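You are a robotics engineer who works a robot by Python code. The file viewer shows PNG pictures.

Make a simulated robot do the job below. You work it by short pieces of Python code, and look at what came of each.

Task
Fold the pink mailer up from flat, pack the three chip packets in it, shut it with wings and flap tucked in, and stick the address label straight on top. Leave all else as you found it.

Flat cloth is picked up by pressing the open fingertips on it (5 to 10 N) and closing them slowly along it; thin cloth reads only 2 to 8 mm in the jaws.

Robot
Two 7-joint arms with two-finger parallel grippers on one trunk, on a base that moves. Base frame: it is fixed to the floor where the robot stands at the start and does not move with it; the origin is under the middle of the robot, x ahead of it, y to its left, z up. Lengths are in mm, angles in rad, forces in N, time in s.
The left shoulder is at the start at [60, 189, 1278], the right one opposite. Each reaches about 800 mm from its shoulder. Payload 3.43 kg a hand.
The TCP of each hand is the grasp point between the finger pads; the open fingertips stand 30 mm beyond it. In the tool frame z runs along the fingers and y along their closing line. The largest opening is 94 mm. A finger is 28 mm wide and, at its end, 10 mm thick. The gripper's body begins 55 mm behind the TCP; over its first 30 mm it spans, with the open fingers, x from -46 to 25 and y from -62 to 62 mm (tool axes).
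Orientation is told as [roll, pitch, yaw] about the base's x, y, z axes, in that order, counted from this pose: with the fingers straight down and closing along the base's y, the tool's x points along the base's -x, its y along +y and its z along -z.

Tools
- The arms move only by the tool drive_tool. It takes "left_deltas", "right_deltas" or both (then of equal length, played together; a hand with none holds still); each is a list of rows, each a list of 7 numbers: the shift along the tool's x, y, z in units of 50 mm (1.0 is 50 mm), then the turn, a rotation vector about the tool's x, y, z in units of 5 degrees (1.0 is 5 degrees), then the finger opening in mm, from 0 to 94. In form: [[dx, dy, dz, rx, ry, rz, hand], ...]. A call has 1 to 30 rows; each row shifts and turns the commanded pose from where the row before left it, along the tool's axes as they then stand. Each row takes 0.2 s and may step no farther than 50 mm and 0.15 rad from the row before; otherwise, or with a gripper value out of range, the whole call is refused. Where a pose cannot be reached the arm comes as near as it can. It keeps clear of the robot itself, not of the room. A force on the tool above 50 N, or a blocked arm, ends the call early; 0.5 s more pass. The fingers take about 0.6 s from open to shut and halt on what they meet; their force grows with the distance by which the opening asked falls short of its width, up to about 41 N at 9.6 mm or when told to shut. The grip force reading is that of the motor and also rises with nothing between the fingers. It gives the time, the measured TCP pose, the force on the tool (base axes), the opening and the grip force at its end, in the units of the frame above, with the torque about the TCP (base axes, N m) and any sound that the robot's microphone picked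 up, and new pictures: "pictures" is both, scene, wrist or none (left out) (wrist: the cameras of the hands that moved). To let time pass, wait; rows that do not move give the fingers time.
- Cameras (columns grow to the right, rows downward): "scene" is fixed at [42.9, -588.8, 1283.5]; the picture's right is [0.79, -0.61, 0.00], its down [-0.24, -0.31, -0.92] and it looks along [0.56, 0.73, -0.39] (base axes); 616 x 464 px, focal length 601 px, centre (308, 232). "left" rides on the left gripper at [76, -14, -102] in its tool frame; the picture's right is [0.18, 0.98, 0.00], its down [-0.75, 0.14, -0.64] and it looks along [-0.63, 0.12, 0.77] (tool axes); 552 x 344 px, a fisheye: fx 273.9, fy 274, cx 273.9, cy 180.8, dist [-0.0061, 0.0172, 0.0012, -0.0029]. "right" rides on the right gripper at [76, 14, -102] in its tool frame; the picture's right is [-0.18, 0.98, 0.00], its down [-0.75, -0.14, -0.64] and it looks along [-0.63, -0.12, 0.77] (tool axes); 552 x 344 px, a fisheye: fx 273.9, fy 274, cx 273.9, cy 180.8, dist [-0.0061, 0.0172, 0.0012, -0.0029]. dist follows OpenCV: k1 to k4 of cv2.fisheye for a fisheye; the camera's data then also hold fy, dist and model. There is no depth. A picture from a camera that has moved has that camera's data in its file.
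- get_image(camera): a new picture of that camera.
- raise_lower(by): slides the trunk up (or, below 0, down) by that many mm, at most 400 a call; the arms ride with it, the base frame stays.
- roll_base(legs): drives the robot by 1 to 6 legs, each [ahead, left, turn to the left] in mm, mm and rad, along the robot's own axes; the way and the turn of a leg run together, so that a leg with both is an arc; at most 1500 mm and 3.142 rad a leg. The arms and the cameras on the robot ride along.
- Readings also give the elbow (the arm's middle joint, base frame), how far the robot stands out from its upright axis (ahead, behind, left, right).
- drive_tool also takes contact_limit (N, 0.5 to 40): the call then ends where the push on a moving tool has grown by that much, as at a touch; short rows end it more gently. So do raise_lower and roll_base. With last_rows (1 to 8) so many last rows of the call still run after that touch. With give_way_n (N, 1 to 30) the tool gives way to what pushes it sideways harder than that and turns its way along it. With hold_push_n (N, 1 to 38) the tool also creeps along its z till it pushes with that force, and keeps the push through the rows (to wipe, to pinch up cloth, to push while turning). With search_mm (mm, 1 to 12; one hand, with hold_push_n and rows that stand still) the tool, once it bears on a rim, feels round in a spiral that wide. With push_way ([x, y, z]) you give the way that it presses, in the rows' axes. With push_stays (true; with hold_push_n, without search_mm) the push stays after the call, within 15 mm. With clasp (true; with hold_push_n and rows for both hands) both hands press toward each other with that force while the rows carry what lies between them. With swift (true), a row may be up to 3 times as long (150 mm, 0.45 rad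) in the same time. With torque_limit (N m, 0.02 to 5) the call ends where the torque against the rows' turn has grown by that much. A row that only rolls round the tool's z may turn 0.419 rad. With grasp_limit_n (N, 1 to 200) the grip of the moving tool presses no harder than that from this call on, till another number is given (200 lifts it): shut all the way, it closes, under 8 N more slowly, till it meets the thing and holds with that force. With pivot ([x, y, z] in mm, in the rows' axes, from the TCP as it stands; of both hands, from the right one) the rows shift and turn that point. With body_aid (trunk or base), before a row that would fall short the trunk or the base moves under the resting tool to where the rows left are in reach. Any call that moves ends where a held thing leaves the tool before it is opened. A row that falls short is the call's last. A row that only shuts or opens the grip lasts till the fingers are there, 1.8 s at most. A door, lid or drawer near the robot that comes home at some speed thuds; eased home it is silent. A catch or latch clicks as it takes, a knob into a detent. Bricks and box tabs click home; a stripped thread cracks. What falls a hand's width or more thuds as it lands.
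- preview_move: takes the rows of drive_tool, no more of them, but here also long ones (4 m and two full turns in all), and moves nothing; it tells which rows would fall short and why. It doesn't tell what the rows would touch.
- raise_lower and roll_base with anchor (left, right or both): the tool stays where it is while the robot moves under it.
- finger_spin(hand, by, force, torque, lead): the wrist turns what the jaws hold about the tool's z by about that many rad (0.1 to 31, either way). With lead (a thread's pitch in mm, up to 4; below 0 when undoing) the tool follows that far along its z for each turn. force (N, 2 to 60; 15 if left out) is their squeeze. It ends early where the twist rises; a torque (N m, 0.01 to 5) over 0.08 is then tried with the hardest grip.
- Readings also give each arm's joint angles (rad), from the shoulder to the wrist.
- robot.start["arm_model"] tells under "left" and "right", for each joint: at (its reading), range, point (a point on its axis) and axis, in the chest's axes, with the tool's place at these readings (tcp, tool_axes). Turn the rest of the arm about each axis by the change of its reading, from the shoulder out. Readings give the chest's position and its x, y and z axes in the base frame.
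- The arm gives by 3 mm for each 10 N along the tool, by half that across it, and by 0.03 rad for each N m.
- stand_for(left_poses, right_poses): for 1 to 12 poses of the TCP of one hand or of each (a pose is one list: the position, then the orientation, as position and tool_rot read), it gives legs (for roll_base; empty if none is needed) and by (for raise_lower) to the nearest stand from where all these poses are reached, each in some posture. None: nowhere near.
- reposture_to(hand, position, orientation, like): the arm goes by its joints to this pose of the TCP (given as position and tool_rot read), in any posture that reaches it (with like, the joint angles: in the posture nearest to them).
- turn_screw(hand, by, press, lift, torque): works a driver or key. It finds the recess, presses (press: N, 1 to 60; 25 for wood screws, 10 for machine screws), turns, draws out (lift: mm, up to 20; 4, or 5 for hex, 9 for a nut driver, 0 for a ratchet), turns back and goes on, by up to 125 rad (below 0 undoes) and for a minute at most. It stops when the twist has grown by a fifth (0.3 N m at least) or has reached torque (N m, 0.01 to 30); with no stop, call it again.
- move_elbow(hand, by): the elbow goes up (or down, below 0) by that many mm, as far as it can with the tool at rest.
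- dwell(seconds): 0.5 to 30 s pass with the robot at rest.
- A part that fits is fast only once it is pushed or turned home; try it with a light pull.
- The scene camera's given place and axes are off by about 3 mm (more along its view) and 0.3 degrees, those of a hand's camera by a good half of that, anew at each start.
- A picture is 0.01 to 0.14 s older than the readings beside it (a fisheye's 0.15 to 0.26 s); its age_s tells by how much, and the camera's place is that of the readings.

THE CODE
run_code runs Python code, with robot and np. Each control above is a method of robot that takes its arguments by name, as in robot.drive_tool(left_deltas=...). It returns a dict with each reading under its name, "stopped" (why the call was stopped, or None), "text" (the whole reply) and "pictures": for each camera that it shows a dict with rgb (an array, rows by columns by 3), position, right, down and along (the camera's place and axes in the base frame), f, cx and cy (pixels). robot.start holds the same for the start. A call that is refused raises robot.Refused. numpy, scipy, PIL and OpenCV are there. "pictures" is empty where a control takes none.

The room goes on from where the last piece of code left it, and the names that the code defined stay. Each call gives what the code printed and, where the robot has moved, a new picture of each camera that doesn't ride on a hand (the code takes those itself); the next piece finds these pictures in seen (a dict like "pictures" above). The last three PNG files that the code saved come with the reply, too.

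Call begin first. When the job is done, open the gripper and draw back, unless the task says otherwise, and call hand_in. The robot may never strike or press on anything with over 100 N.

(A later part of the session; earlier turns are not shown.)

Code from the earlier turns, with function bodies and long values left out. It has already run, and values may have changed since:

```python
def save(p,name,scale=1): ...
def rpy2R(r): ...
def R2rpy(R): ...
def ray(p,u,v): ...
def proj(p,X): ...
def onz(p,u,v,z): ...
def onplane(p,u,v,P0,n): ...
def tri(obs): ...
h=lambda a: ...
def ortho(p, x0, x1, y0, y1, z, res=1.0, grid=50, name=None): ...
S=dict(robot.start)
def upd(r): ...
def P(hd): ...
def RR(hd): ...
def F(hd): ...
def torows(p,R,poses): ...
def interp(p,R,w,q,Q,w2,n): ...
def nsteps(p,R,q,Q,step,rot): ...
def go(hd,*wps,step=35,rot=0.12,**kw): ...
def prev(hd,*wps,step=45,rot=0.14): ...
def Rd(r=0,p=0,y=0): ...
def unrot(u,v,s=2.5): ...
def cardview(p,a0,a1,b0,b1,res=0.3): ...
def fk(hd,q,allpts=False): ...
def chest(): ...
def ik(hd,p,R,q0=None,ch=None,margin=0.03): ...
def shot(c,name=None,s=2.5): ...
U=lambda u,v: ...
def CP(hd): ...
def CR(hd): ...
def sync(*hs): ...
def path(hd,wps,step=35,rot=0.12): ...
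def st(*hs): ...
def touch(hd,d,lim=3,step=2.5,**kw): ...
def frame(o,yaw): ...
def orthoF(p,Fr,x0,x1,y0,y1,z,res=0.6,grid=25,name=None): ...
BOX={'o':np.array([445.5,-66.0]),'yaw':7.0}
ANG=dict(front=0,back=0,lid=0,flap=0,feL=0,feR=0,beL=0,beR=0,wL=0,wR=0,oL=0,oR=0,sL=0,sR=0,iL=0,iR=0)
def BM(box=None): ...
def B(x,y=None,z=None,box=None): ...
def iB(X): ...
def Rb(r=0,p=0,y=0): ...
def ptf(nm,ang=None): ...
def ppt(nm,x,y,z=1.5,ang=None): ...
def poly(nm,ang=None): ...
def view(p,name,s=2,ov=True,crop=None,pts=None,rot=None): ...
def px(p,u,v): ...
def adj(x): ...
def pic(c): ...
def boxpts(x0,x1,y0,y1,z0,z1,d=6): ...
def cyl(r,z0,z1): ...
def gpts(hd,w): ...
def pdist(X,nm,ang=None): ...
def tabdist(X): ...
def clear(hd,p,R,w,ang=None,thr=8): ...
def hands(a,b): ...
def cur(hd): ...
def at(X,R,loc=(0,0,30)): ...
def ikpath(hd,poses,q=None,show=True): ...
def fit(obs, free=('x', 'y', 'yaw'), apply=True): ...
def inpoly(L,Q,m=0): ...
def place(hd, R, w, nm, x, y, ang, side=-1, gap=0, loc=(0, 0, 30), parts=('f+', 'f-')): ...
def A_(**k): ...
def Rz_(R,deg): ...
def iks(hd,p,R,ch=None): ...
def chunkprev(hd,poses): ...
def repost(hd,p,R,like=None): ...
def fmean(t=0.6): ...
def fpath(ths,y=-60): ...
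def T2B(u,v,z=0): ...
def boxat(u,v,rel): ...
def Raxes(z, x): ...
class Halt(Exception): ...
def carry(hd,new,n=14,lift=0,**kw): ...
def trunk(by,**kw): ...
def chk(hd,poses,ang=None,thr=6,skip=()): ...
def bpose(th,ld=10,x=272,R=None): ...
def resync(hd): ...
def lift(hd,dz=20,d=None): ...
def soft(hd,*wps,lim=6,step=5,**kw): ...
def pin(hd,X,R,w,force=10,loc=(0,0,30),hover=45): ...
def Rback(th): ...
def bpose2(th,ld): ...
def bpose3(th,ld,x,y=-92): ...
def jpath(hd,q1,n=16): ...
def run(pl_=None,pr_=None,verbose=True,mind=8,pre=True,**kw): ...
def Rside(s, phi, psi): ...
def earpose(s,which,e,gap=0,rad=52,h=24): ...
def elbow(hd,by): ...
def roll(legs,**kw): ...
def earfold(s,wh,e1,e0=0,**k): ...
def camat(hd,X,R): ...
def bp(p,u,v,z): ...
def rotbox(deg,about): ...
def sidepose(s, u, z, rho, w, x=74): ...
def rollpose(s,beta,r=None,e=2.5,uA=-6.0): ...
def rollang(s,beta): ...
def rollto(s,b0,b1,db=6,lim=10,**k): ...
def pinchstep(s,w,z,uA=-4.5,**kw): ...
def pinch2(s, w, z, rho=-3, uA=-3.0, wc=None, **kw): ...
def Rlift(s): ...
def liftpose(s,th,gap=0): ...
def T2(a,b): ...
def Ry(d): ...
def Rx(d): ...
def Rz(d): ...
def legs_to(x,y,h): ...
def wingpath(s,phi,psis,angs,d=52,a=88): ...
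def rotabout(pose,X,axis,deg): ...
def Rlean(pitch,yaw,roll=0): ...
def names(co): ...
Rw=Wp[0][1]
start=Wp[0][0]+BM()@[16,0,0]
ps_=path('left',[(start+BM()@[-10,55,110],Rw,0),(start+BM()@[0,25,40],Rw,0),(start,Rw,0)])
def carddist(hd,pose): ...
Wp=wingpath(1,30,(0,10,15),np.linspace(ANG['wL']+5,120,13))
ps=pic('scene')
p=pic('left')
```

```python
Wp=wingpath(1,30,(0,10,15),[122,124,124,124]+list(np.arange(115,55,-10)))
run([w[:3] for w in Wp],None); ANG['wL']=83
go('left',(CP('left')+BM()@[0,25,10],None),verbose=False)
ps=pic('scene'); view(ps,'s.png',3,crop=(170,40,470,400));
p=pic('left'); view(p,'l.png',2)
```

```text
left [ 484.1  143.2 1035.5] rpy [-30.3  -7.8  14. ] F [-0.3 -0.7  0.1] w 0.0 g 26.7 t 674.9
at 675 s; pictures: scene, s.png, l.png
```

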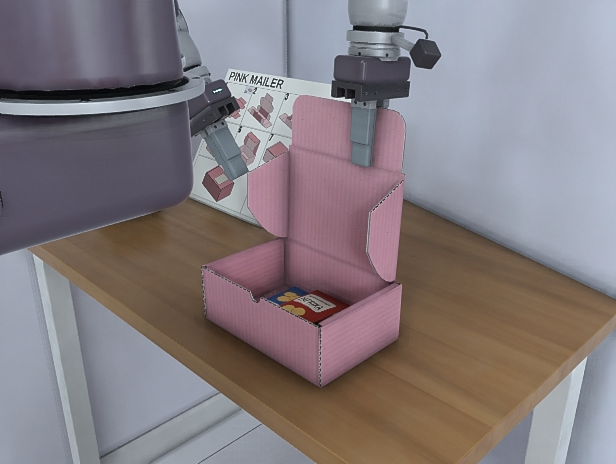

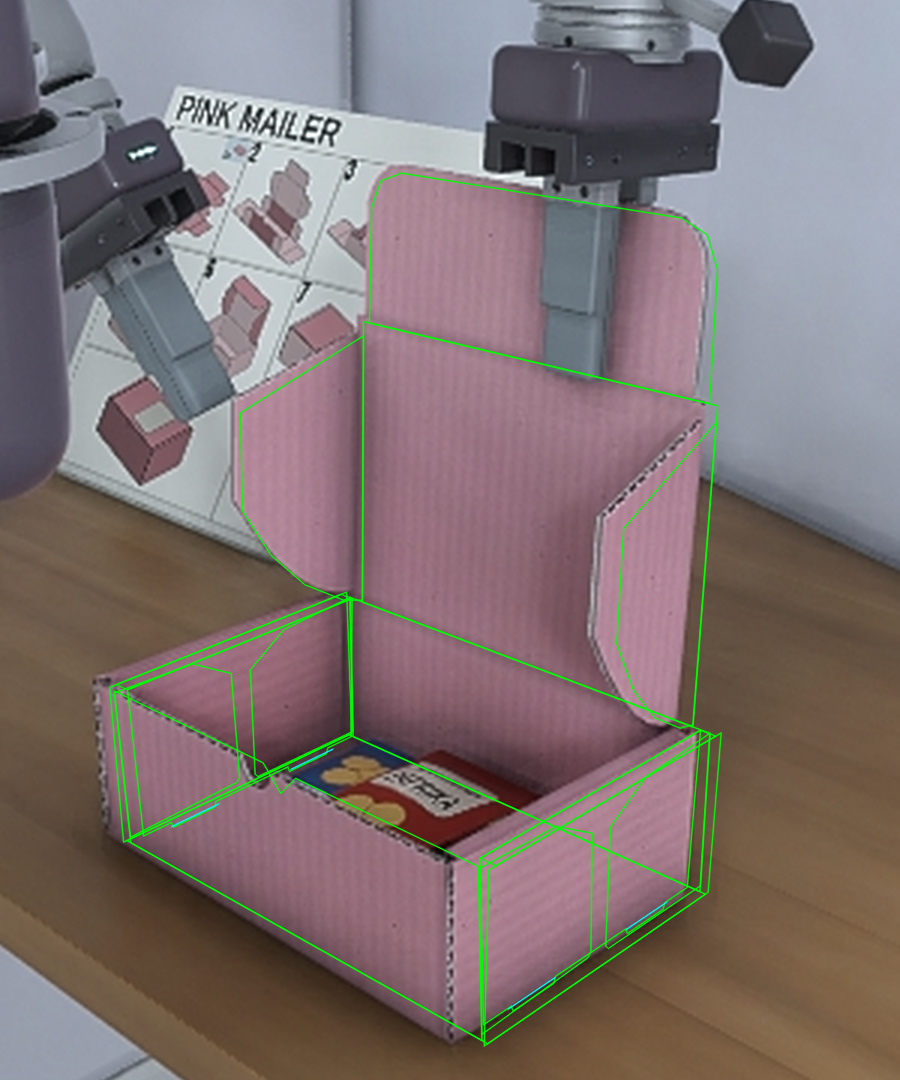

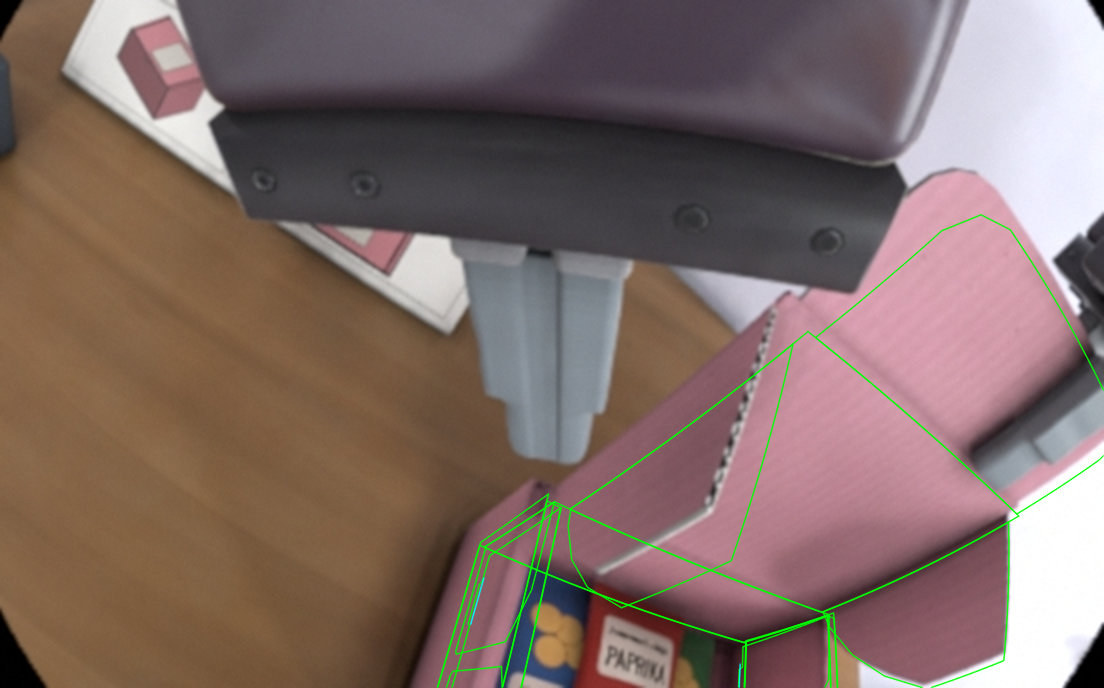

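```python
fit([(p,710,508,'wL',340,174),(p,598,573,'wL',292,174),(p,788,293,'lid',373,102),(p,1003,659,'wR',340,-174),(p,925,683,'wR',292,-174),(p,1014,511,'lid',373,-102)],free=('x','y','yaw','lid','wL'))
fit([(ps,452,1040,'base',0,-114,0),(ps,106,830,'base',0,114,0),(ps,451,858,'front',-81,-111,0),(ps,97,680,'front',-81,111,0),(ps,686,893,'base',148,-114,0),
     (ps,599,517,'wR',340,-174),(ps,591,636,'wR',292,-174),(ps,232,402,'wL',340,174),(ps,233,498,'wL',292,174),(ps,702,402,'lid',373,-102)],free=('x','y','yaw','lid','wL'))
view(ps,'s.png',3,crop=(170,40,470,400)); print(iB(P('right')))
def flappose(th,ph,lam,y=-45,s=60,w=0):
    # right hand pinching the flap; TCP at s along the flap, leaning outward by lam in the flap's plane
    A=A_(lid=th,flap=ph); Rp,t=ptf('flap',A)
    X=B(Rp@np.array([373+s,y,1.5])+t)
    l=np.radians(lam); z=np.array([-np.cos(l),np.sin(l),0]); x=np.array([-np.sin(l),-np.cos(l),0])
    R=BM()@Rp@np.stack([x,np.cross(z,x),z],1)
    return (X,R,w),A
print(np.round(flappose(-4,0,0,s=31.5)[0][1]-CR('right'),2))
for lam,y in [(0,-20),(0,-45),(20,-45),(35,-45),(50,-45)]:
    L=[flappose(np.interp(ph,[0,30,107],[-4,-8,-30]),ph,lam,y,s=55) for ph in np.linspace(0,107,19)]
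    w,Q=ikpath('right',[x[0] for x in L],show=False)
    print(lam,y,round(w,1),np.round(Q,2)[::3,4:6].tolist(),sorted(set(c for x,A in L for c in clear('right',x[0],x[1],7,A,8) if 'flap' not in c)))
```

```text
fit [402.2 -10.3] 6.7 {'lid': -4.0, 'wL': 82.5} res [0.4 1.3 2.  1.9 3.1 1.3]
fit [400.2 -13. ] 7.9 {'lid': -3.3, 'wL': 82.9} res [1.9 3.4 3.  1.1 1.3 0.5 1.4 0.1 0.9 1. ]
[155.4 -45.2 259.2]
[[ 0.  0.  0.]
 [ 0. -0.  0.]
 [-0. -0. -0.]]
0 -20 32.1 [[0.03, 0.81], [-0.21, 0.39], [-0.96, 0.24], [-1.51, 0.31], [-2.23, 0.55], [-2.43, 0.87], [-2.46, 0.93]] []
0 -45 35.4 [[0.03, 0.78], [-0.19, 0.36], [-0.93, 0.22], [-1.67, 0.27], [-2.37, 0.55], [-2.53, 0.89], [-2.55, 0.93]] []
20 -45 128.8 [[0.54, 0.74], [0.9, 0.4], [1.43, 0.26], [1.57, 0.2], [1.54, 0.14], [1.5, 0.07], [-0.09, -1.23]] []
35 -45 145.8 [[0.87, 0.85], [1.24, 0.64], [1.49, 0.58], [1.46, 0.55], [1.41, 0.52], [1.36, 0.48], [1.3, 0.5]] ['body/wR 6']
50 -45 139.9 [[1.17, 0.93], [1.42, 0.89], [1.42, 0.91], [1.38, 0.91], [1.33, 0.93], [1.29, 0.93], [1.25, 0.89]] ['body/wR -1', 'body/wR 0', 'body/wR 1', 'body/wR 4', 'body/wR 7']
at 675 s; pictures: s.png
```

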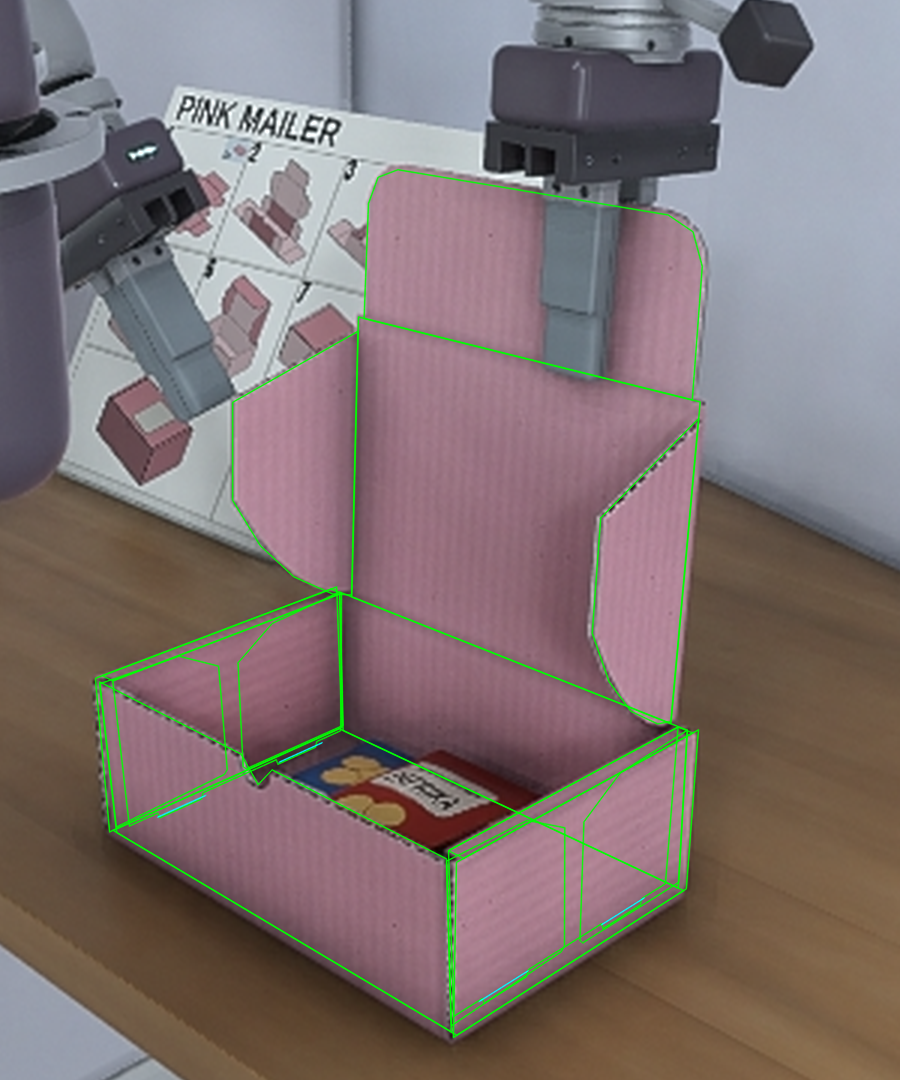

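```python
c,C=chest()
def tryflap(dz,dx,th_end,ph_end,y=-45):
    L=[flappose(np.interp(ph,[0,30,ph_end],[-4,-8,th_end]),ph,0,y,s=55) for ph in np.linspace(0,ph_end,25)]
    q=S['right_joint angles']; worst=0; Q=[]
    for (p_,R_,_),A in L:
        q,e_=ik('right',p_,R_,q,(c+C@np.array([dx,0,dz]),C)); worst=max(worst,e_); Q.append(q)
    print(dz,dx,th_end,ph_end,round(worst,1),np.round(Q[0],2).tolist(),np.round(Q[-1],2).tolist()); return L
for a in [(0,0,-33,104),(-50,0,-33,104),(-50,0,-28,104),(0,-50,-33,104),(-30,-30,-30,106)]: L=tryflap(*a)
Rg=Rb(0,0,0); pg=B(26,110,74)
print(clear('left',pg+[0,0,60],Rg,40,thr=12),clear('left',pg,Rg,40,thr=12)); ikpath('left',[(pg,Rg)])
print([hands((pg,Rg,13),x[0]) for x in L])
```

```text
0 0 -33 104 13.2 [-0.32, 0.79, 0.2, 1.44, 0.03, 0.78, -1.29] [-0.51, 0.35, 1.63, 0.87, -2.56, 0.93, 1.4]
-50 0 -33 104 5.6 [-0.32, 0.71, 0.16, 1.45, 0.03, 0.89, -1.29] [-0.52, 0.14, 1.63, 1.04, -2.55, 0.93, 1.38]
-50 0 -28 104 25.4 [-0.32, 0.71, 0.16, 1.45, 0.03, 0.89, -1.29] [-0.53, 0.1, 1.63, 1.09, -2.54, 0.93, 1.37]
0 -50 -33 104 0.0 [-0.29, 1.03, -0.03, 1.28, 0.02, 0.93, -1.31] [-0.45, 0.5, 1.62, 0.61, -2.6, 0.88, 1.35]
-30 -30 -30 106 16.9 [-0.3, 0.86, 0.09, 1.33, 0.02, 0.93, -1.3] [-0.48, 0.31, 1.63, 0.83, -2.59, 0.93, 1.37]
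['body/wL 9'] ['f-/front 12', 'body/wL 7']
left worst 0.0 last q [-0.26, 0.81, 0.9, 1.43, 1.52, -0.0, -1.25]
[91, 87, 84, 81, 77, 75, 72, 70, 69, 68, 68, 68, 68, 68, 67, 67, 68, 68, 64, 61, 58, 55, 52, 52, 51]
at 675 s; pictures: none, as the robot has not moved
```

```python
Rg=Rb(0,-8,0); pg=B(27,110,74)
ps_=path('left',[(B(30,170,190),Rside(1,15,5),40),(pg+Rg[:,2]*-75,Rg,40)])
chk('left',ps_,thr=12); print(min(hands(x,cur('right')) for x in ps_)); ikpath('left',ps_)
run(ps_,None); print(S['left_joint angles'])
p=pic('left'); view(p,'l.png',2)
```

```text
left rows 6 near: []
99
left worst 0.0 last q [-0.3, 0.23, 1.36, 1.42, 1.74, -0.04, -1.42]
left [401.   96.6 988.9] rpy [ 0.3 -8.   7.8] F [-0.7  0.7 -0.4] w 40.7 g 0.1 t 677.2 
[-0.312, 0.225, 1.349, 1.426, 1.798, -0.051, -1.475]
at 677 s; pictures: scene, l.png
```

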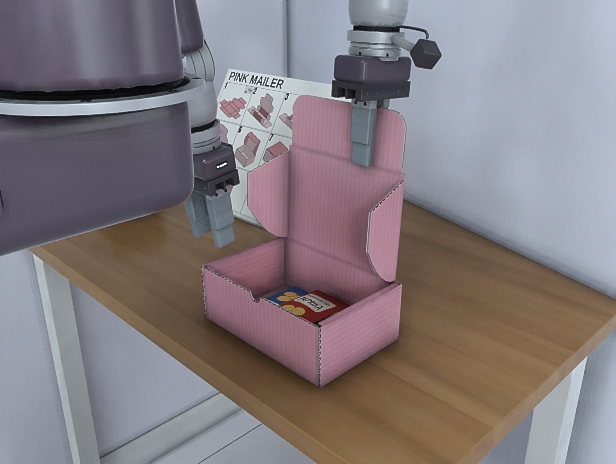

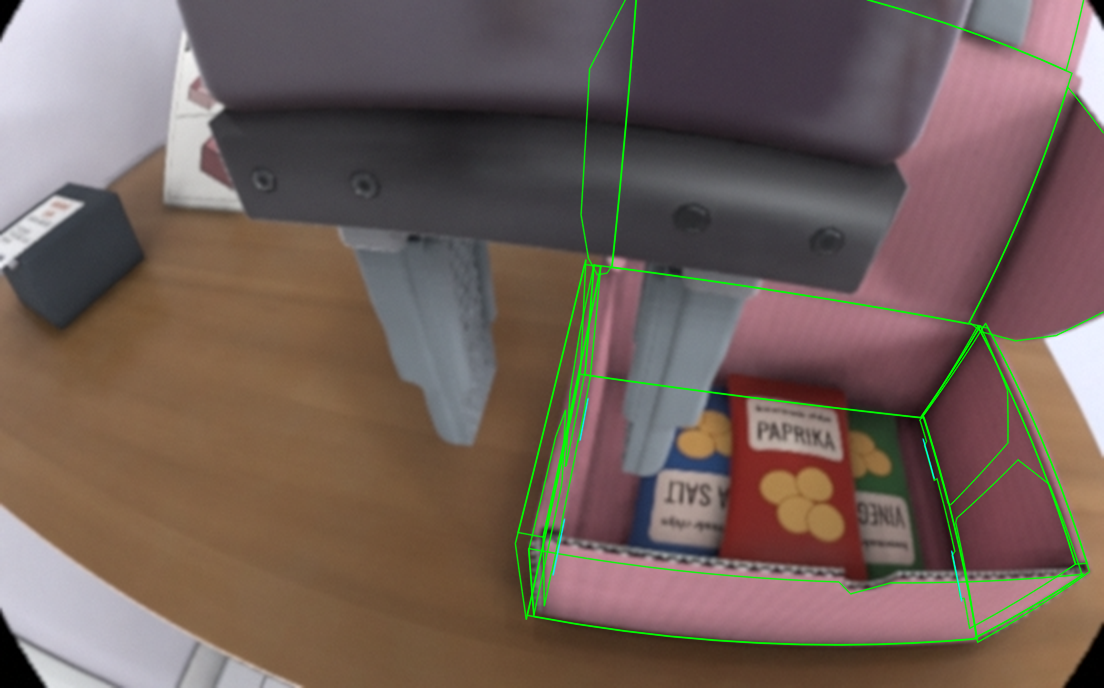

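```python
print(bp(p,531,537,84),bp(p,556,539,84),bp(p,592,262,84),bp(p,612,264,84))
pg=B(29,104.5,76)
go('left',(pg+Rg[:,2]*-55,Rg,40),verbose=False)
soft('left',(pg,Rg,40),lim=4,step=7)
go('right',(None,None,22),(None,None,22),verbose=False)
go('left',(None,None,20),(None,None,0),(None,None,0),grasp_limit_n=20)
print(S['left_joint angles'])
p=pic('left'); view(p,'l.png',2)
pr=pic('right'); view(pr,'r.png',2)
ps=pic('scene'); view(ps,'s.png',3,crop=(170,40,470,400));
```

```text
[  0.4 110.8  84. ] [  1.2 103.1  84. ] [146.4 111.7  84. ] [146.9 101.8  84. ]
left [414.7  94.4 914.8] rpy [ 0.2 -7.8  7.8] F [-0.1  0.  -0.2] w 40.7 g 0.1 t 680.6 
left [414.5  94.5 915.2] rpy [ 0.  -7.8  7.8] F [-1.1  0.5  2. ] w 13.4 g 16.9 t 683.0 
[-0.304, 0.496, 1.463, 1.044, 1.738, -0.044, -1.424]
at 683 s; pictures: scene, l.png, r.png, s.png
```

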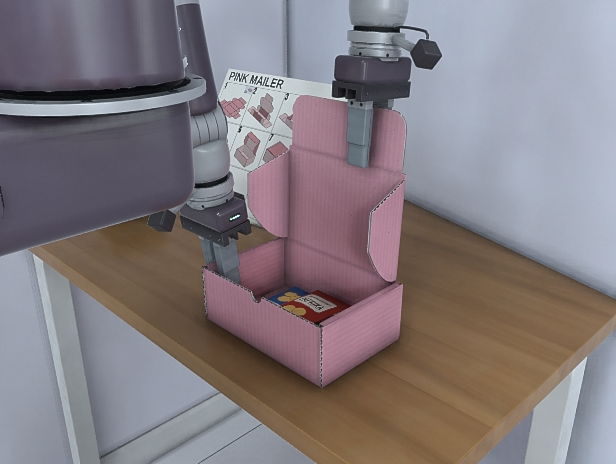

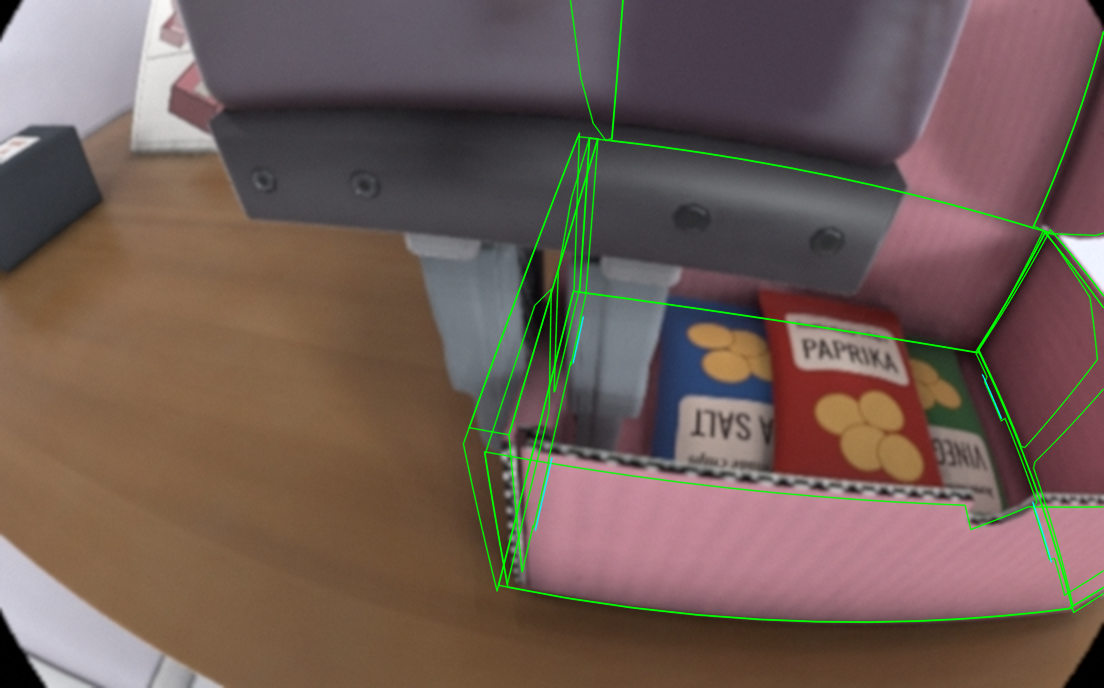

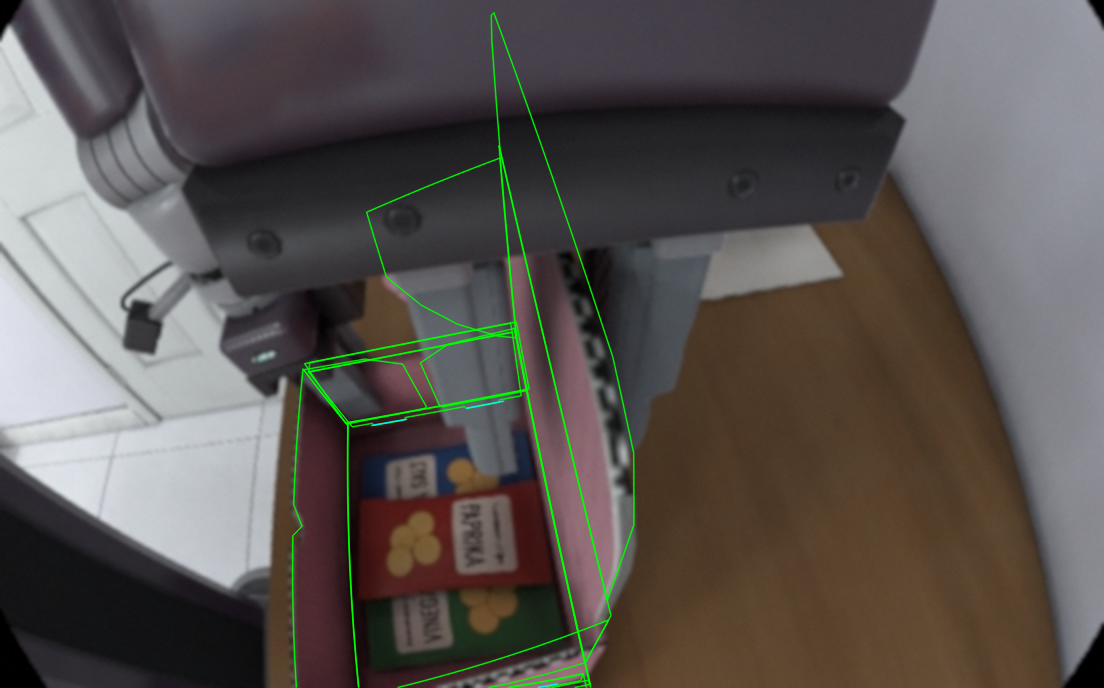

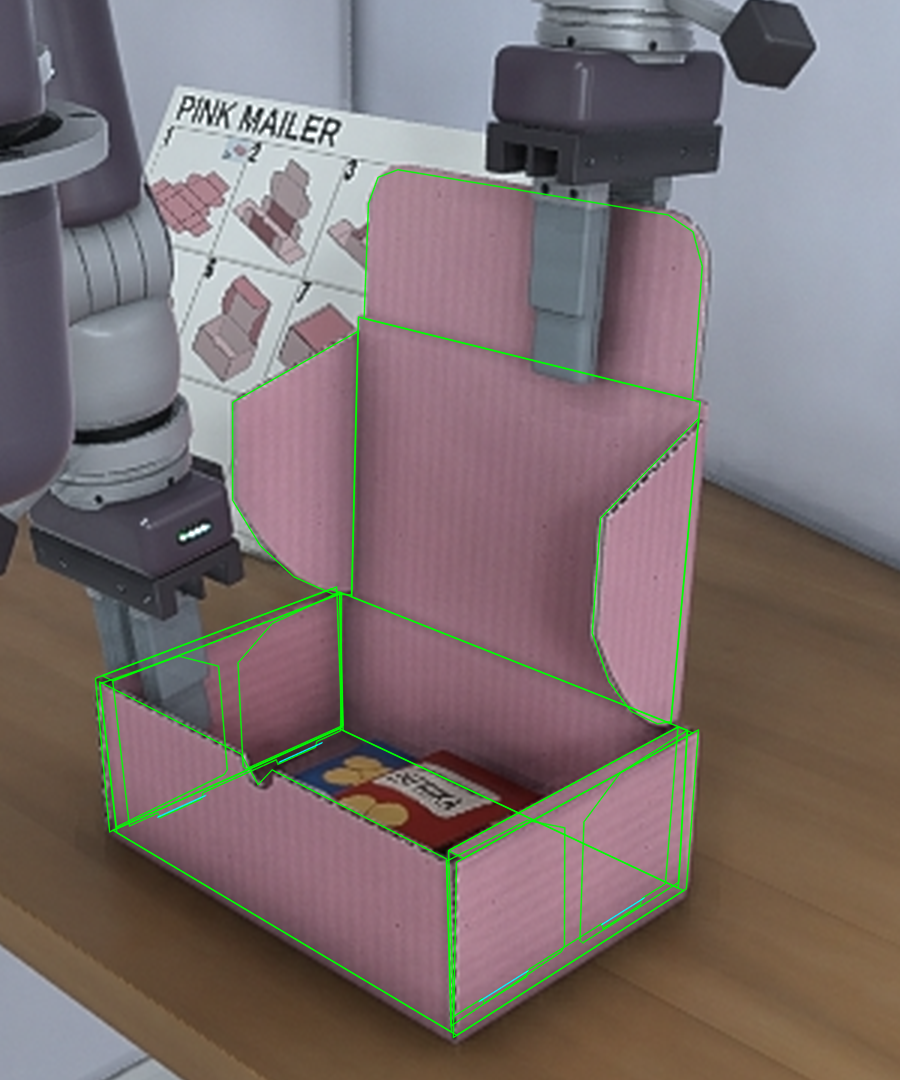

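```python
cc=B(74,0,0); BOX['yaw']=7.3; BOX['o']=(cc-BM()[:,0]*77)[:2]; ANG['lid']=-3.8
print(iB(P('right')))
(p0_,R0_,_),A=flappose(-3.8,0,0,-45,s=55)
print(iB(p0_))
go('right',(p0_,R0_,22),step=10)
go('right',(None,None,0),(None,None,0),(None,None,0),grasp_limit_n=14)
L=[flappose(np.interp(ph,[0,30,99],[-3.8,-8,-33]),ph,0,-45,s=55) for ph in np.linspace(0,99,26)[1:]]
print(min(hands(cur('left'),x[0]) for x in L))
chunkprev('right',[x[0] for x in L])
```

```text
[159.9 -46.1 259.2]
[161.3 -45.  281.1]
right [ 563.1  -37.3 1120.1] rpy [ 3.8 -0.1 97.2] F [ 0.3 -0.6  0.1] w 22.6 g 0.1 t 684.1 
right [ 562.3  -37.8 1121.9] rpy [ 3.8 -0.1 97.5] F [-0.3 -1.4  0.5] w 6.3 g 34.2 t 686.6 
53
every row is in reach
at 687 s; pictures: scene
```

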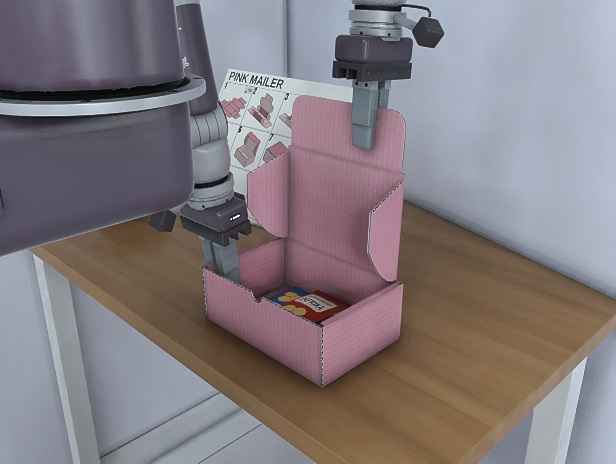

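```python
run(None,[x[0] for x in L[:13]],contact_limit=10); ANG.update(L[12][1]); st('left'); print(S['right_joint angles'],S['right_moment'])
ps=pic('scene'); view(ps,'s.png',3,crop=(170,40,470,400));
pr=pic('right'); view(pr,'r.png',2)
```

```text
right [ 547.8  -38.  1117.1] rpy [-21.9  -0.4  98. ] F [-0.6  0.3  2.1] w 6.3 g 33.9 t 689.0 STOP:stopped in row 10 (right hand): the force on the tool changed by as much as was asked; the
left [414.6  94.6 915.1] rpy [ 0.1 -7.7  7.8] F [1.6 1.8 1.2] w 13.4 g 17.4 t 689.0 STOP:stopped in row 10 (right hand): the force on the tool changed by as much as was asked; the
[-0.407, 0.351, 0.709, 1.607, -0.874, 0.178, -0.339] [0.0, 0.15, 0.13]
at 689 s; pictures: scene, s.png, r.png
```

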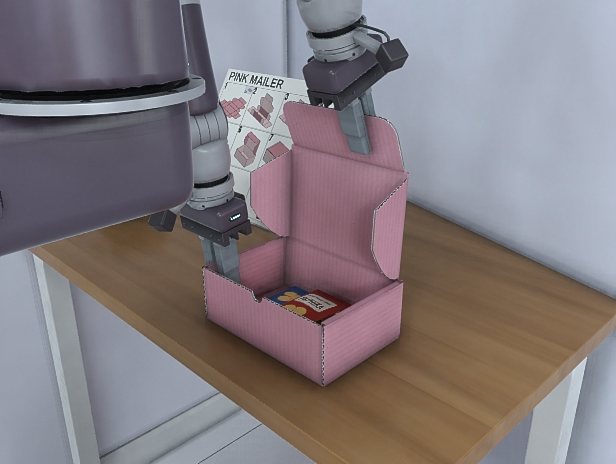

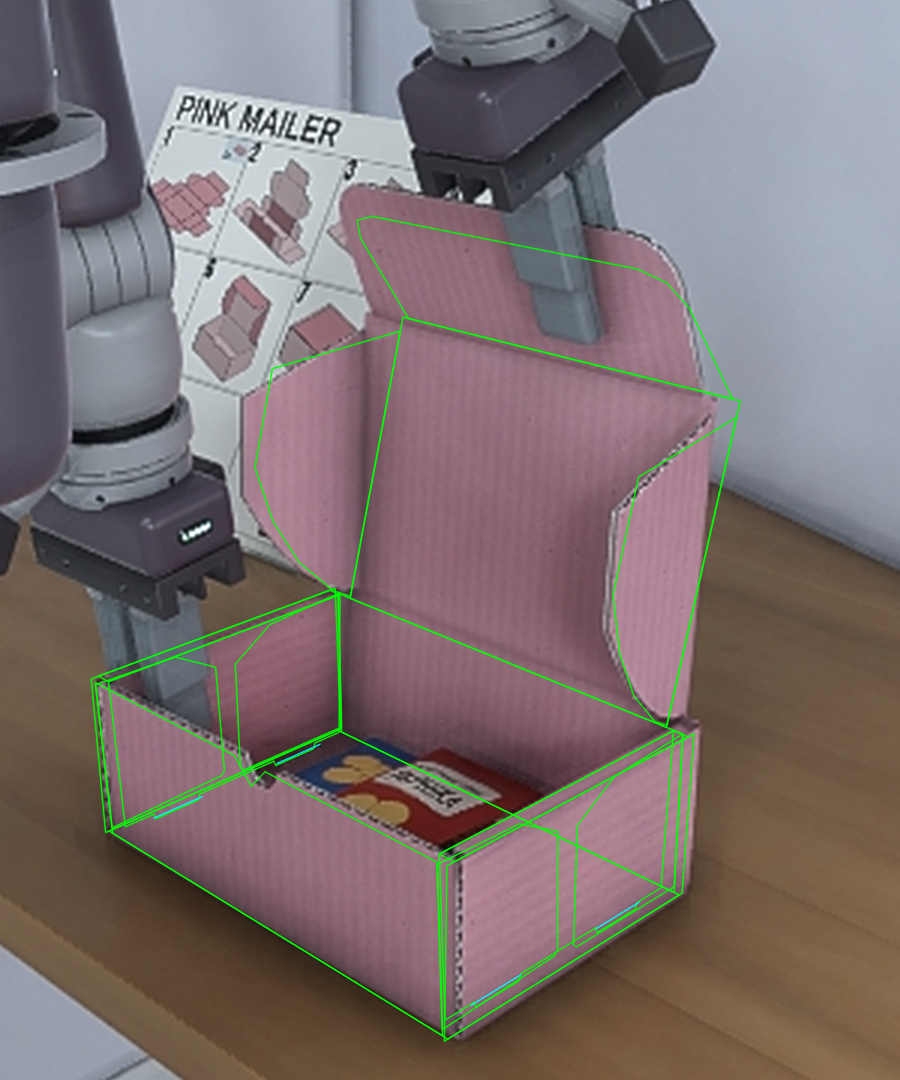

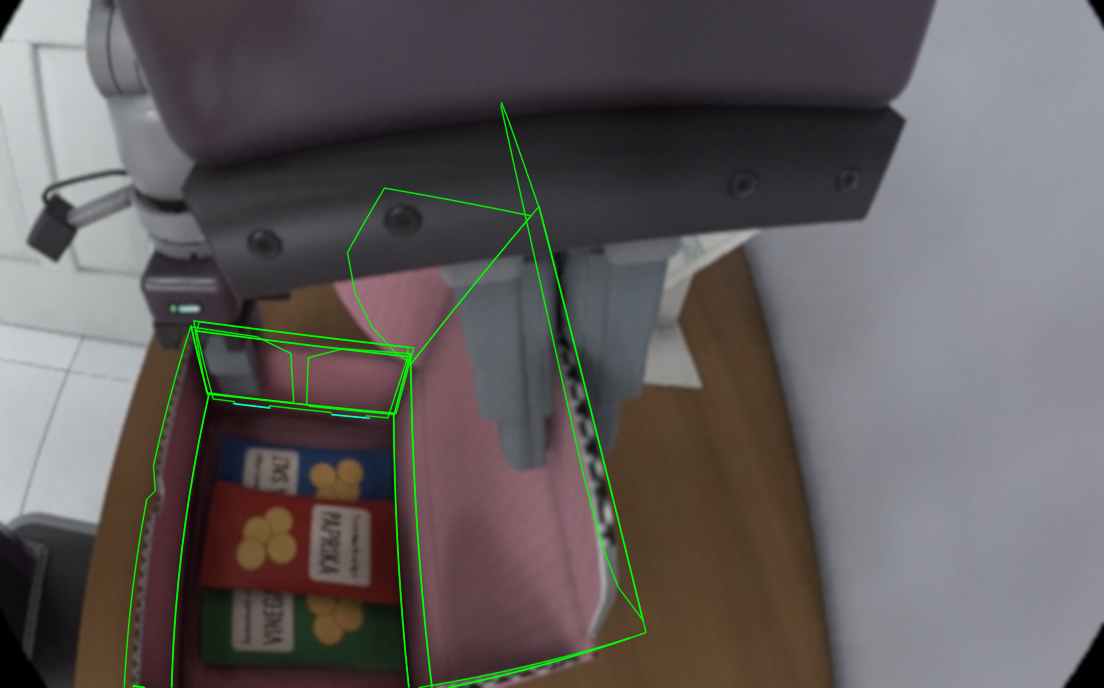

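```python
def FL(phs): return [flappose(np.interp(ph,[0,30,99],[-3.8,-8,-33]),ph,0,-45,s=55) for ph in phs]
print(iB(P('right')),iB(FL([30])[0][0][0]))
L=FL(np.arange(31,66,1.5))
run(None,[x[0] for x in L],contact_limit=15); ANG.update(L[-1][1]); st('left'); print(S['right_joint angles'],S['right_moment'])
ps=pic('scene'); view(ps,'s.png',3,crop=(170,40,470,400));
pr=pic('right'); view(pr,'r.png',2)
```

```text
[146.2 -44.3 278.6] [147.6 -45.  276.1]
right [ 563.7  -35.9 1097.6] rpy [-45.3  -0.2  97.7] F [-0.3 -1.7 10. ] w 6.3 g 34.4 t 694.3 
left [414.2  94.6 915.1] rpy [ 0.  -7.8  7.8] F [1.7 0.4 1.5] w 13.3 g 16.5 t 694.3 
[-0.475, -0.08, 1.693, 0.969, -2.054, 0.367, 0.852] [0.1, -0.14, 0.31]
at 694 s; pictures: scene, s.png, r.png
```

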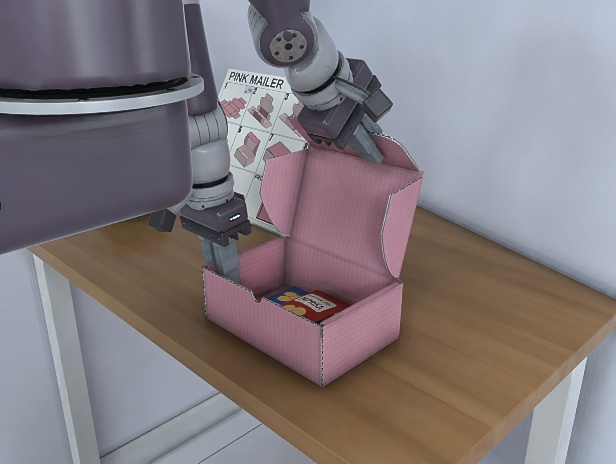

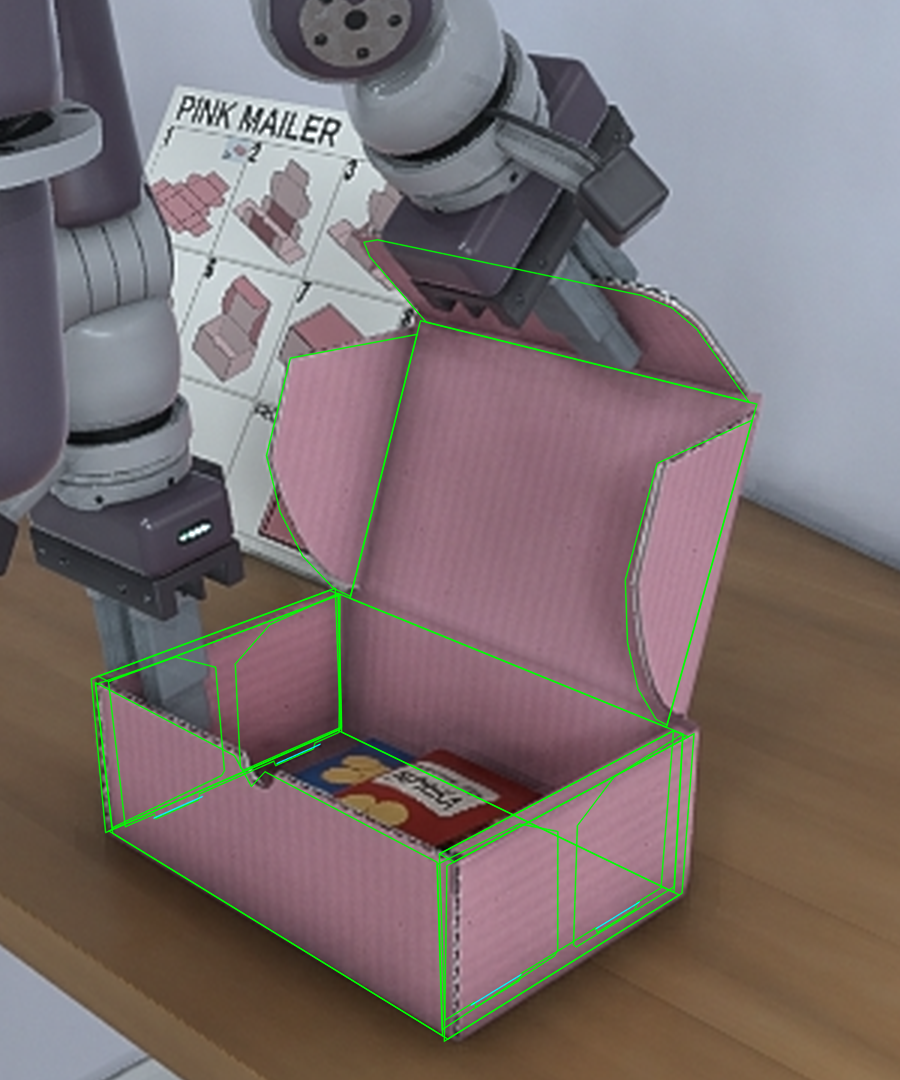

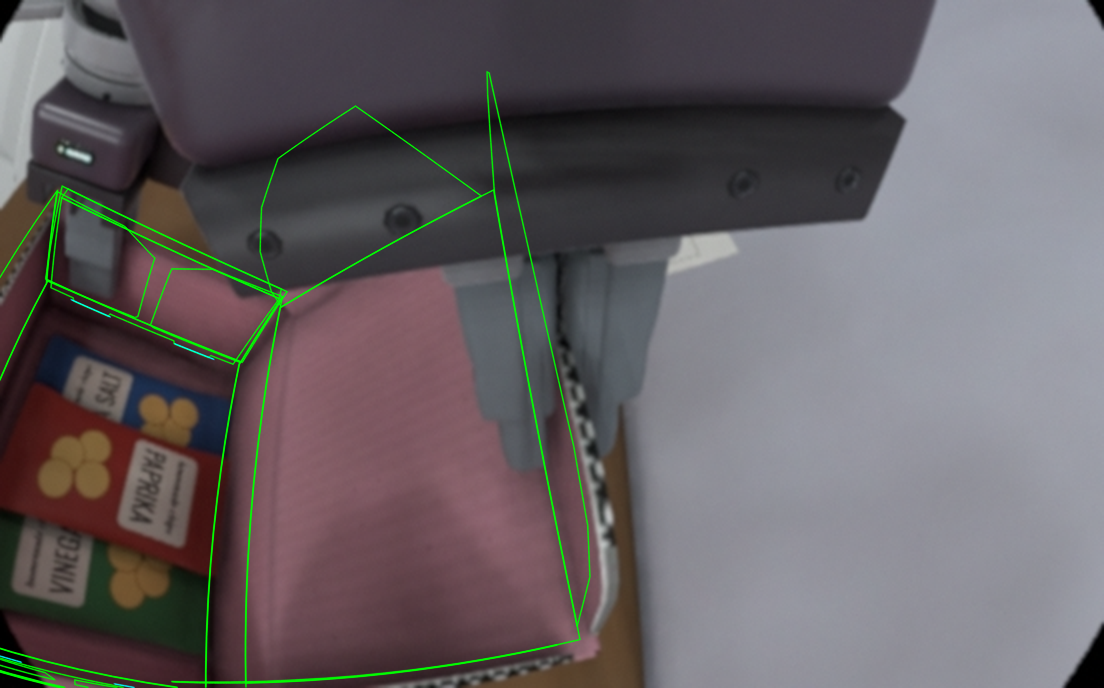

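```python
def FL(phs,off=3.5):
    out=[]
    for ph in phs:
        th=np.interp(ph,[0,30,99,110],[-3.8,-8,-33,-33]); (X,R_,w),A=flappose(th,ph,0,-45,s=55)
        out.append(((X+BM()@np.array([-np.sin(np.radians(th)),0,np.cos(np.radians(th))])*off,R_,w),A))
    return out
L=FL(np.arange(66,85,1.5))
run(None,[x[0] for x in L],contact_limit=15); ANG.update(L[-1][1]); st('left'); print(S['right_joint angles'],S['right_moment'])
L=FL(np.arange(85.5,104,1.5)); chunkprev('right',[x[0] for x in L])
ps=pic('scene'); view(ps,'s.png',3,crop=(170,40,470,400));
```

```text
right [ 573.8  -34.8 1082.9] rpy [-56.9   0.1  97.6] F [-0.8  2.1  5.1] w 6.3 g 34.5 t 697.4 
left [414.2  94.6 915. ] rpy [-0.1 -7.7  7.8] F [0.2 0.2 1.3] w 13.3 g 17.3 t 697.4 
[-0.497, 0.155, 1.682, 0.913, -2.454, 0.667, 1.279] [-0.02, 0.0, 0.17]
every row is in reach
at 697 s; pictures: scene, s.png
```

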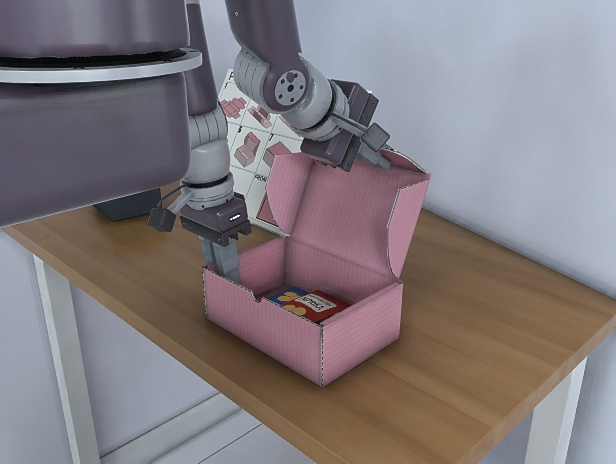

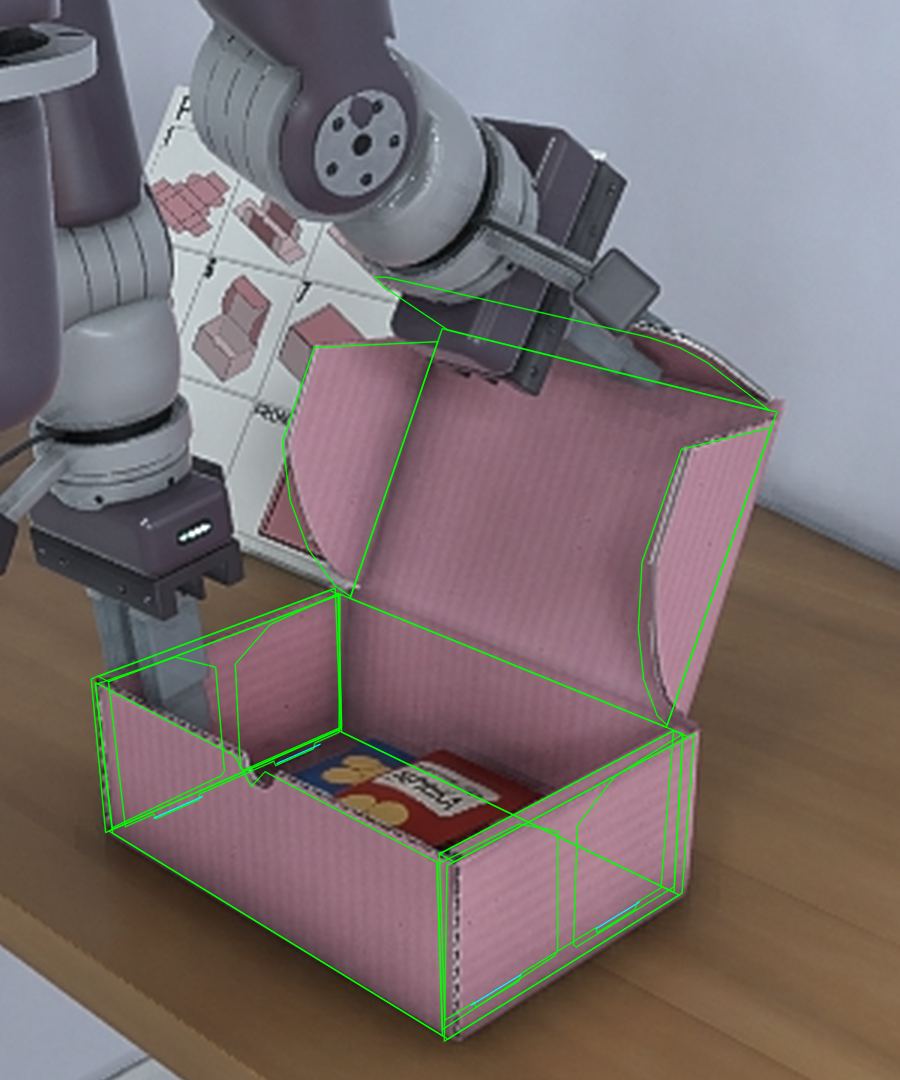

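```python
L=FL(np.arange(85.5,104,1.5),off=4.5)
run(None,[x[0] for x in L],contact_limit=15); ANG.update(L[-1][1]); st('left'); print(S['right_joint angles'],S['right_moment'])
ps=pic('scene'); view(ps,'s0.png',3,crop=(170,40,470,400));
def FP(th,ph,off=4.5,w=0):
    (X,R_,_),A=flappose(th,ph,0,-45,s=55)
    return (X+BM()@np.array([-np.sin(np.radians(th)),0,np.cos(np.radians(th))])*off,R_,w)
back=[FP(-33+t*27,103.5-t*41.5) for t in np.linspace(0,1,19)[1:]]
run(None,back,contact_limit=15); ANG.update(lid=-6,flap=62); print(S['right_joint angles'],S['right_moment'])
```

```text
Traceback (most recent call last):
  File "code162", line 3, in <module>
    run(None,[x[0] for x in L],contact_limit=15); ANG.update(L[-1][1]); st('left'); print(S['right_joint angles'],S['right_moment'])
    ~~~^^^^^^^^^^^^^^^^^^^^^^^^^^^^^^^^^^^^^^^^^
  File "code55", line 9, in run
    if 'every row is in reach' not in t: raise Halt('preview: '+t)
                                         ^^^^^^^^^^^^^^^^^^^^^^^^^
Halt: preview: right hand would fall short: row 13 (row 13: joint 3, 6 at its end (1 is at the shoulder); short by 3.0 mm and 0.035 rad; another posture of the arm reaches the last pose; with body_aid the robot looks for a place from which the rows are in reach)
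at 697 s; pictures: scene
```

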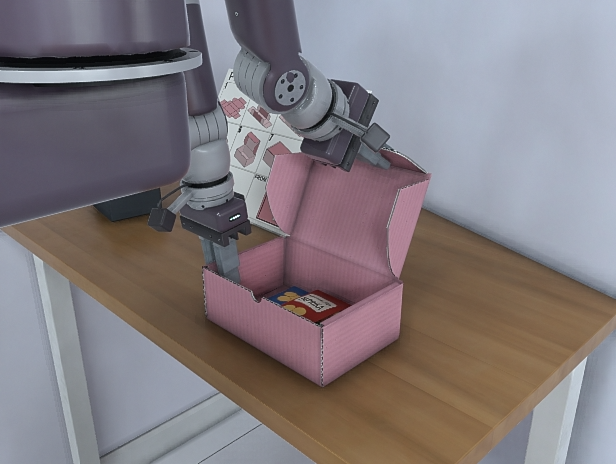

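```python
def FP(th,ph,off=4.5,w=0):
    (X,R_,_),A=flappose(th,ph,0,-45,s=55)
    return (X+BM()@np.array([-np.sin(np.radians(th)),0,np.cos(np.radians(th))])*off,R_,w)
fw=[FP(-27.6-t*7.4,84+t*18) for t in np.linspace(0,1,13)[1:]]
run(None,fw,contact_limit=15); ANG.update(lid=-35,flap=102); st('left'); print(S['right_joint angles'],S['right_moment'])
ps=pic('scene'); view(ps,'s0.png',3,crop=(170,40,470,400));
if not S['bad']:
    back=[FP(-35+t*29,102-t*41) for t in np.linspace(0,1,19)[1:]]
    run(None,back,contact_limit=15); ANG.update(lid=-6,flap=61); print(S['right_joint angles'],S['right_moment'])
```

```text
right [ 585.9  -32.5 1064.3] rpy [-67.5   0.1  97.5] F [-1.3  0.5  4.1] w 6.3 g 33.9 t 700.1 
left [414.6  94.7 915. ] rpy [-0.1 -7.8  7.7] F [ 0.9 -0.4  1.8] w 13.3 g 17.0 t 700.1 
[-0.508, 0.387, 1.684, 0.761, -2.546, 0.916, 1.386] [0.0, -0.06, 0.27]
right [ 520.4  -42.3 1097.2] rpy [-55.2   0.5  97.1] F [1.4 0.6 0.1] w 6.3 g 34.0 t 704.2 
[-0.595, -0.035, 1.663, 1.225, -2.382, 0.738, 1.321] [-0.1, 0.06, -0.01]
at 704 s; pictures: scene, s0.png
```

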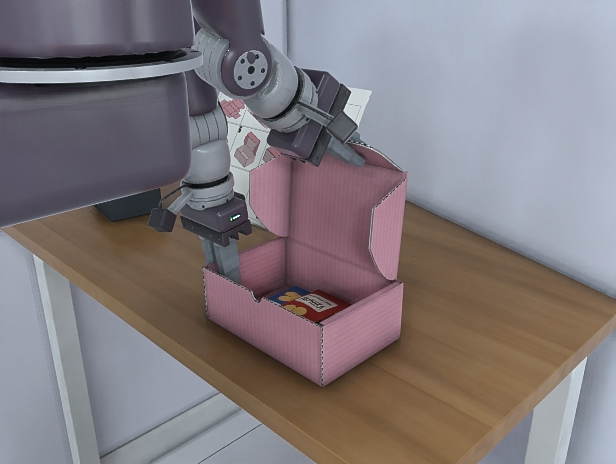

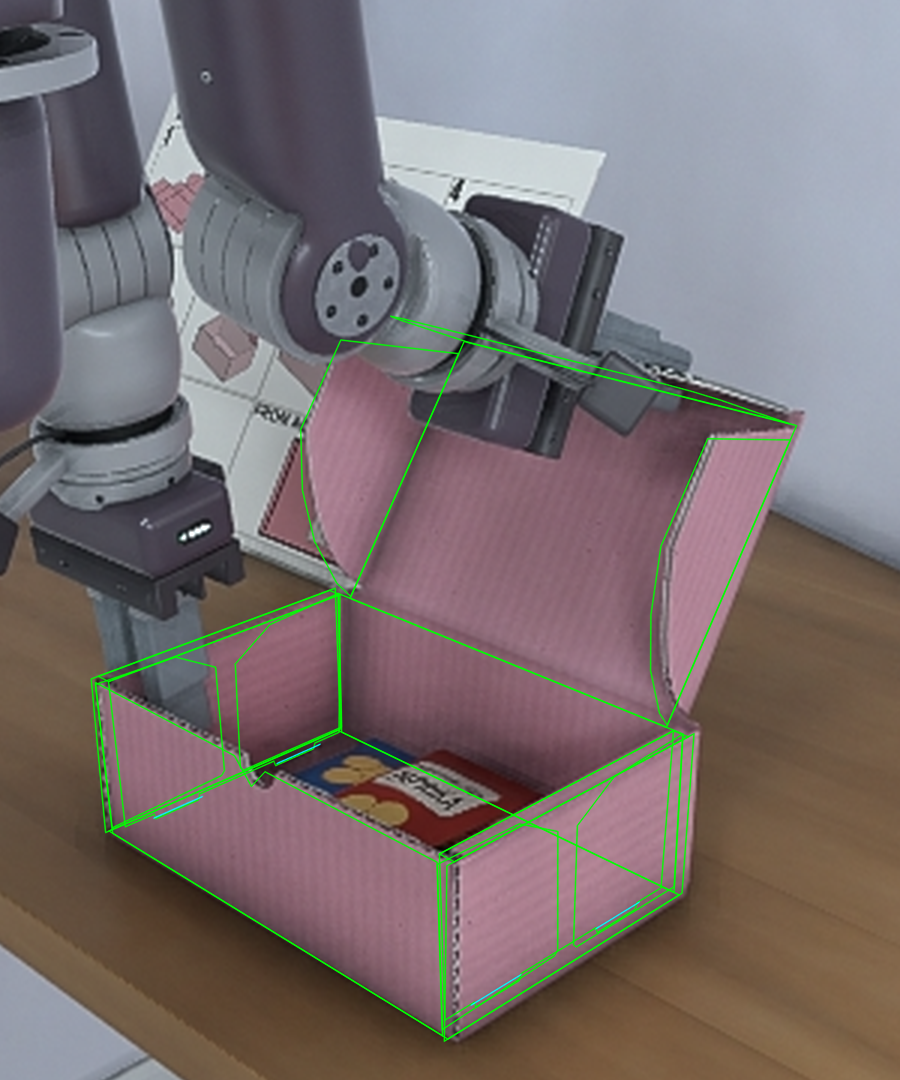

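```python
go('right',(None,None,34),(None,None,34),grasp_limit_n=200,verbose=False)
p1=CP('right')-CR('right')[:,2]*58
ps_=path('right',[(p1,None,34),(p1+BM()@[10,-40,30],Rlean(-35,90),34),(B(70,-120,330),Rlean(-10,90),70)],step=20,rot=0.08)
chk('right',ps_,thr=6); ikpath('right',ps_); print(min(hands(cur('left'),x) for x in ps_))
run(None,ps_); print(S['right_joint angles'])
ps=pic('scene'); view(ps,'s.png',3,crop=(170,40,470,400));
pr=pic('right'); view(pr,'r.png',2)
```

```text
right rows 14 near: []
right worst 0.0 last q [-0.23, 0.59, -0.15, 2.36, -0.22, 0.18, -1.13]
58
right [ 483.1 -121.5 1168.2] rpy [-10.   -0.1  96.9] F [ 0.4 -0.1 -0.4] w 70.5 g 0.0 t 709.1 
[-0.234, 0.492, -0.012, 2.295, -0.209, 0.197, -1.134]
at 709 s; pictures: scene, s.png, r.png
```

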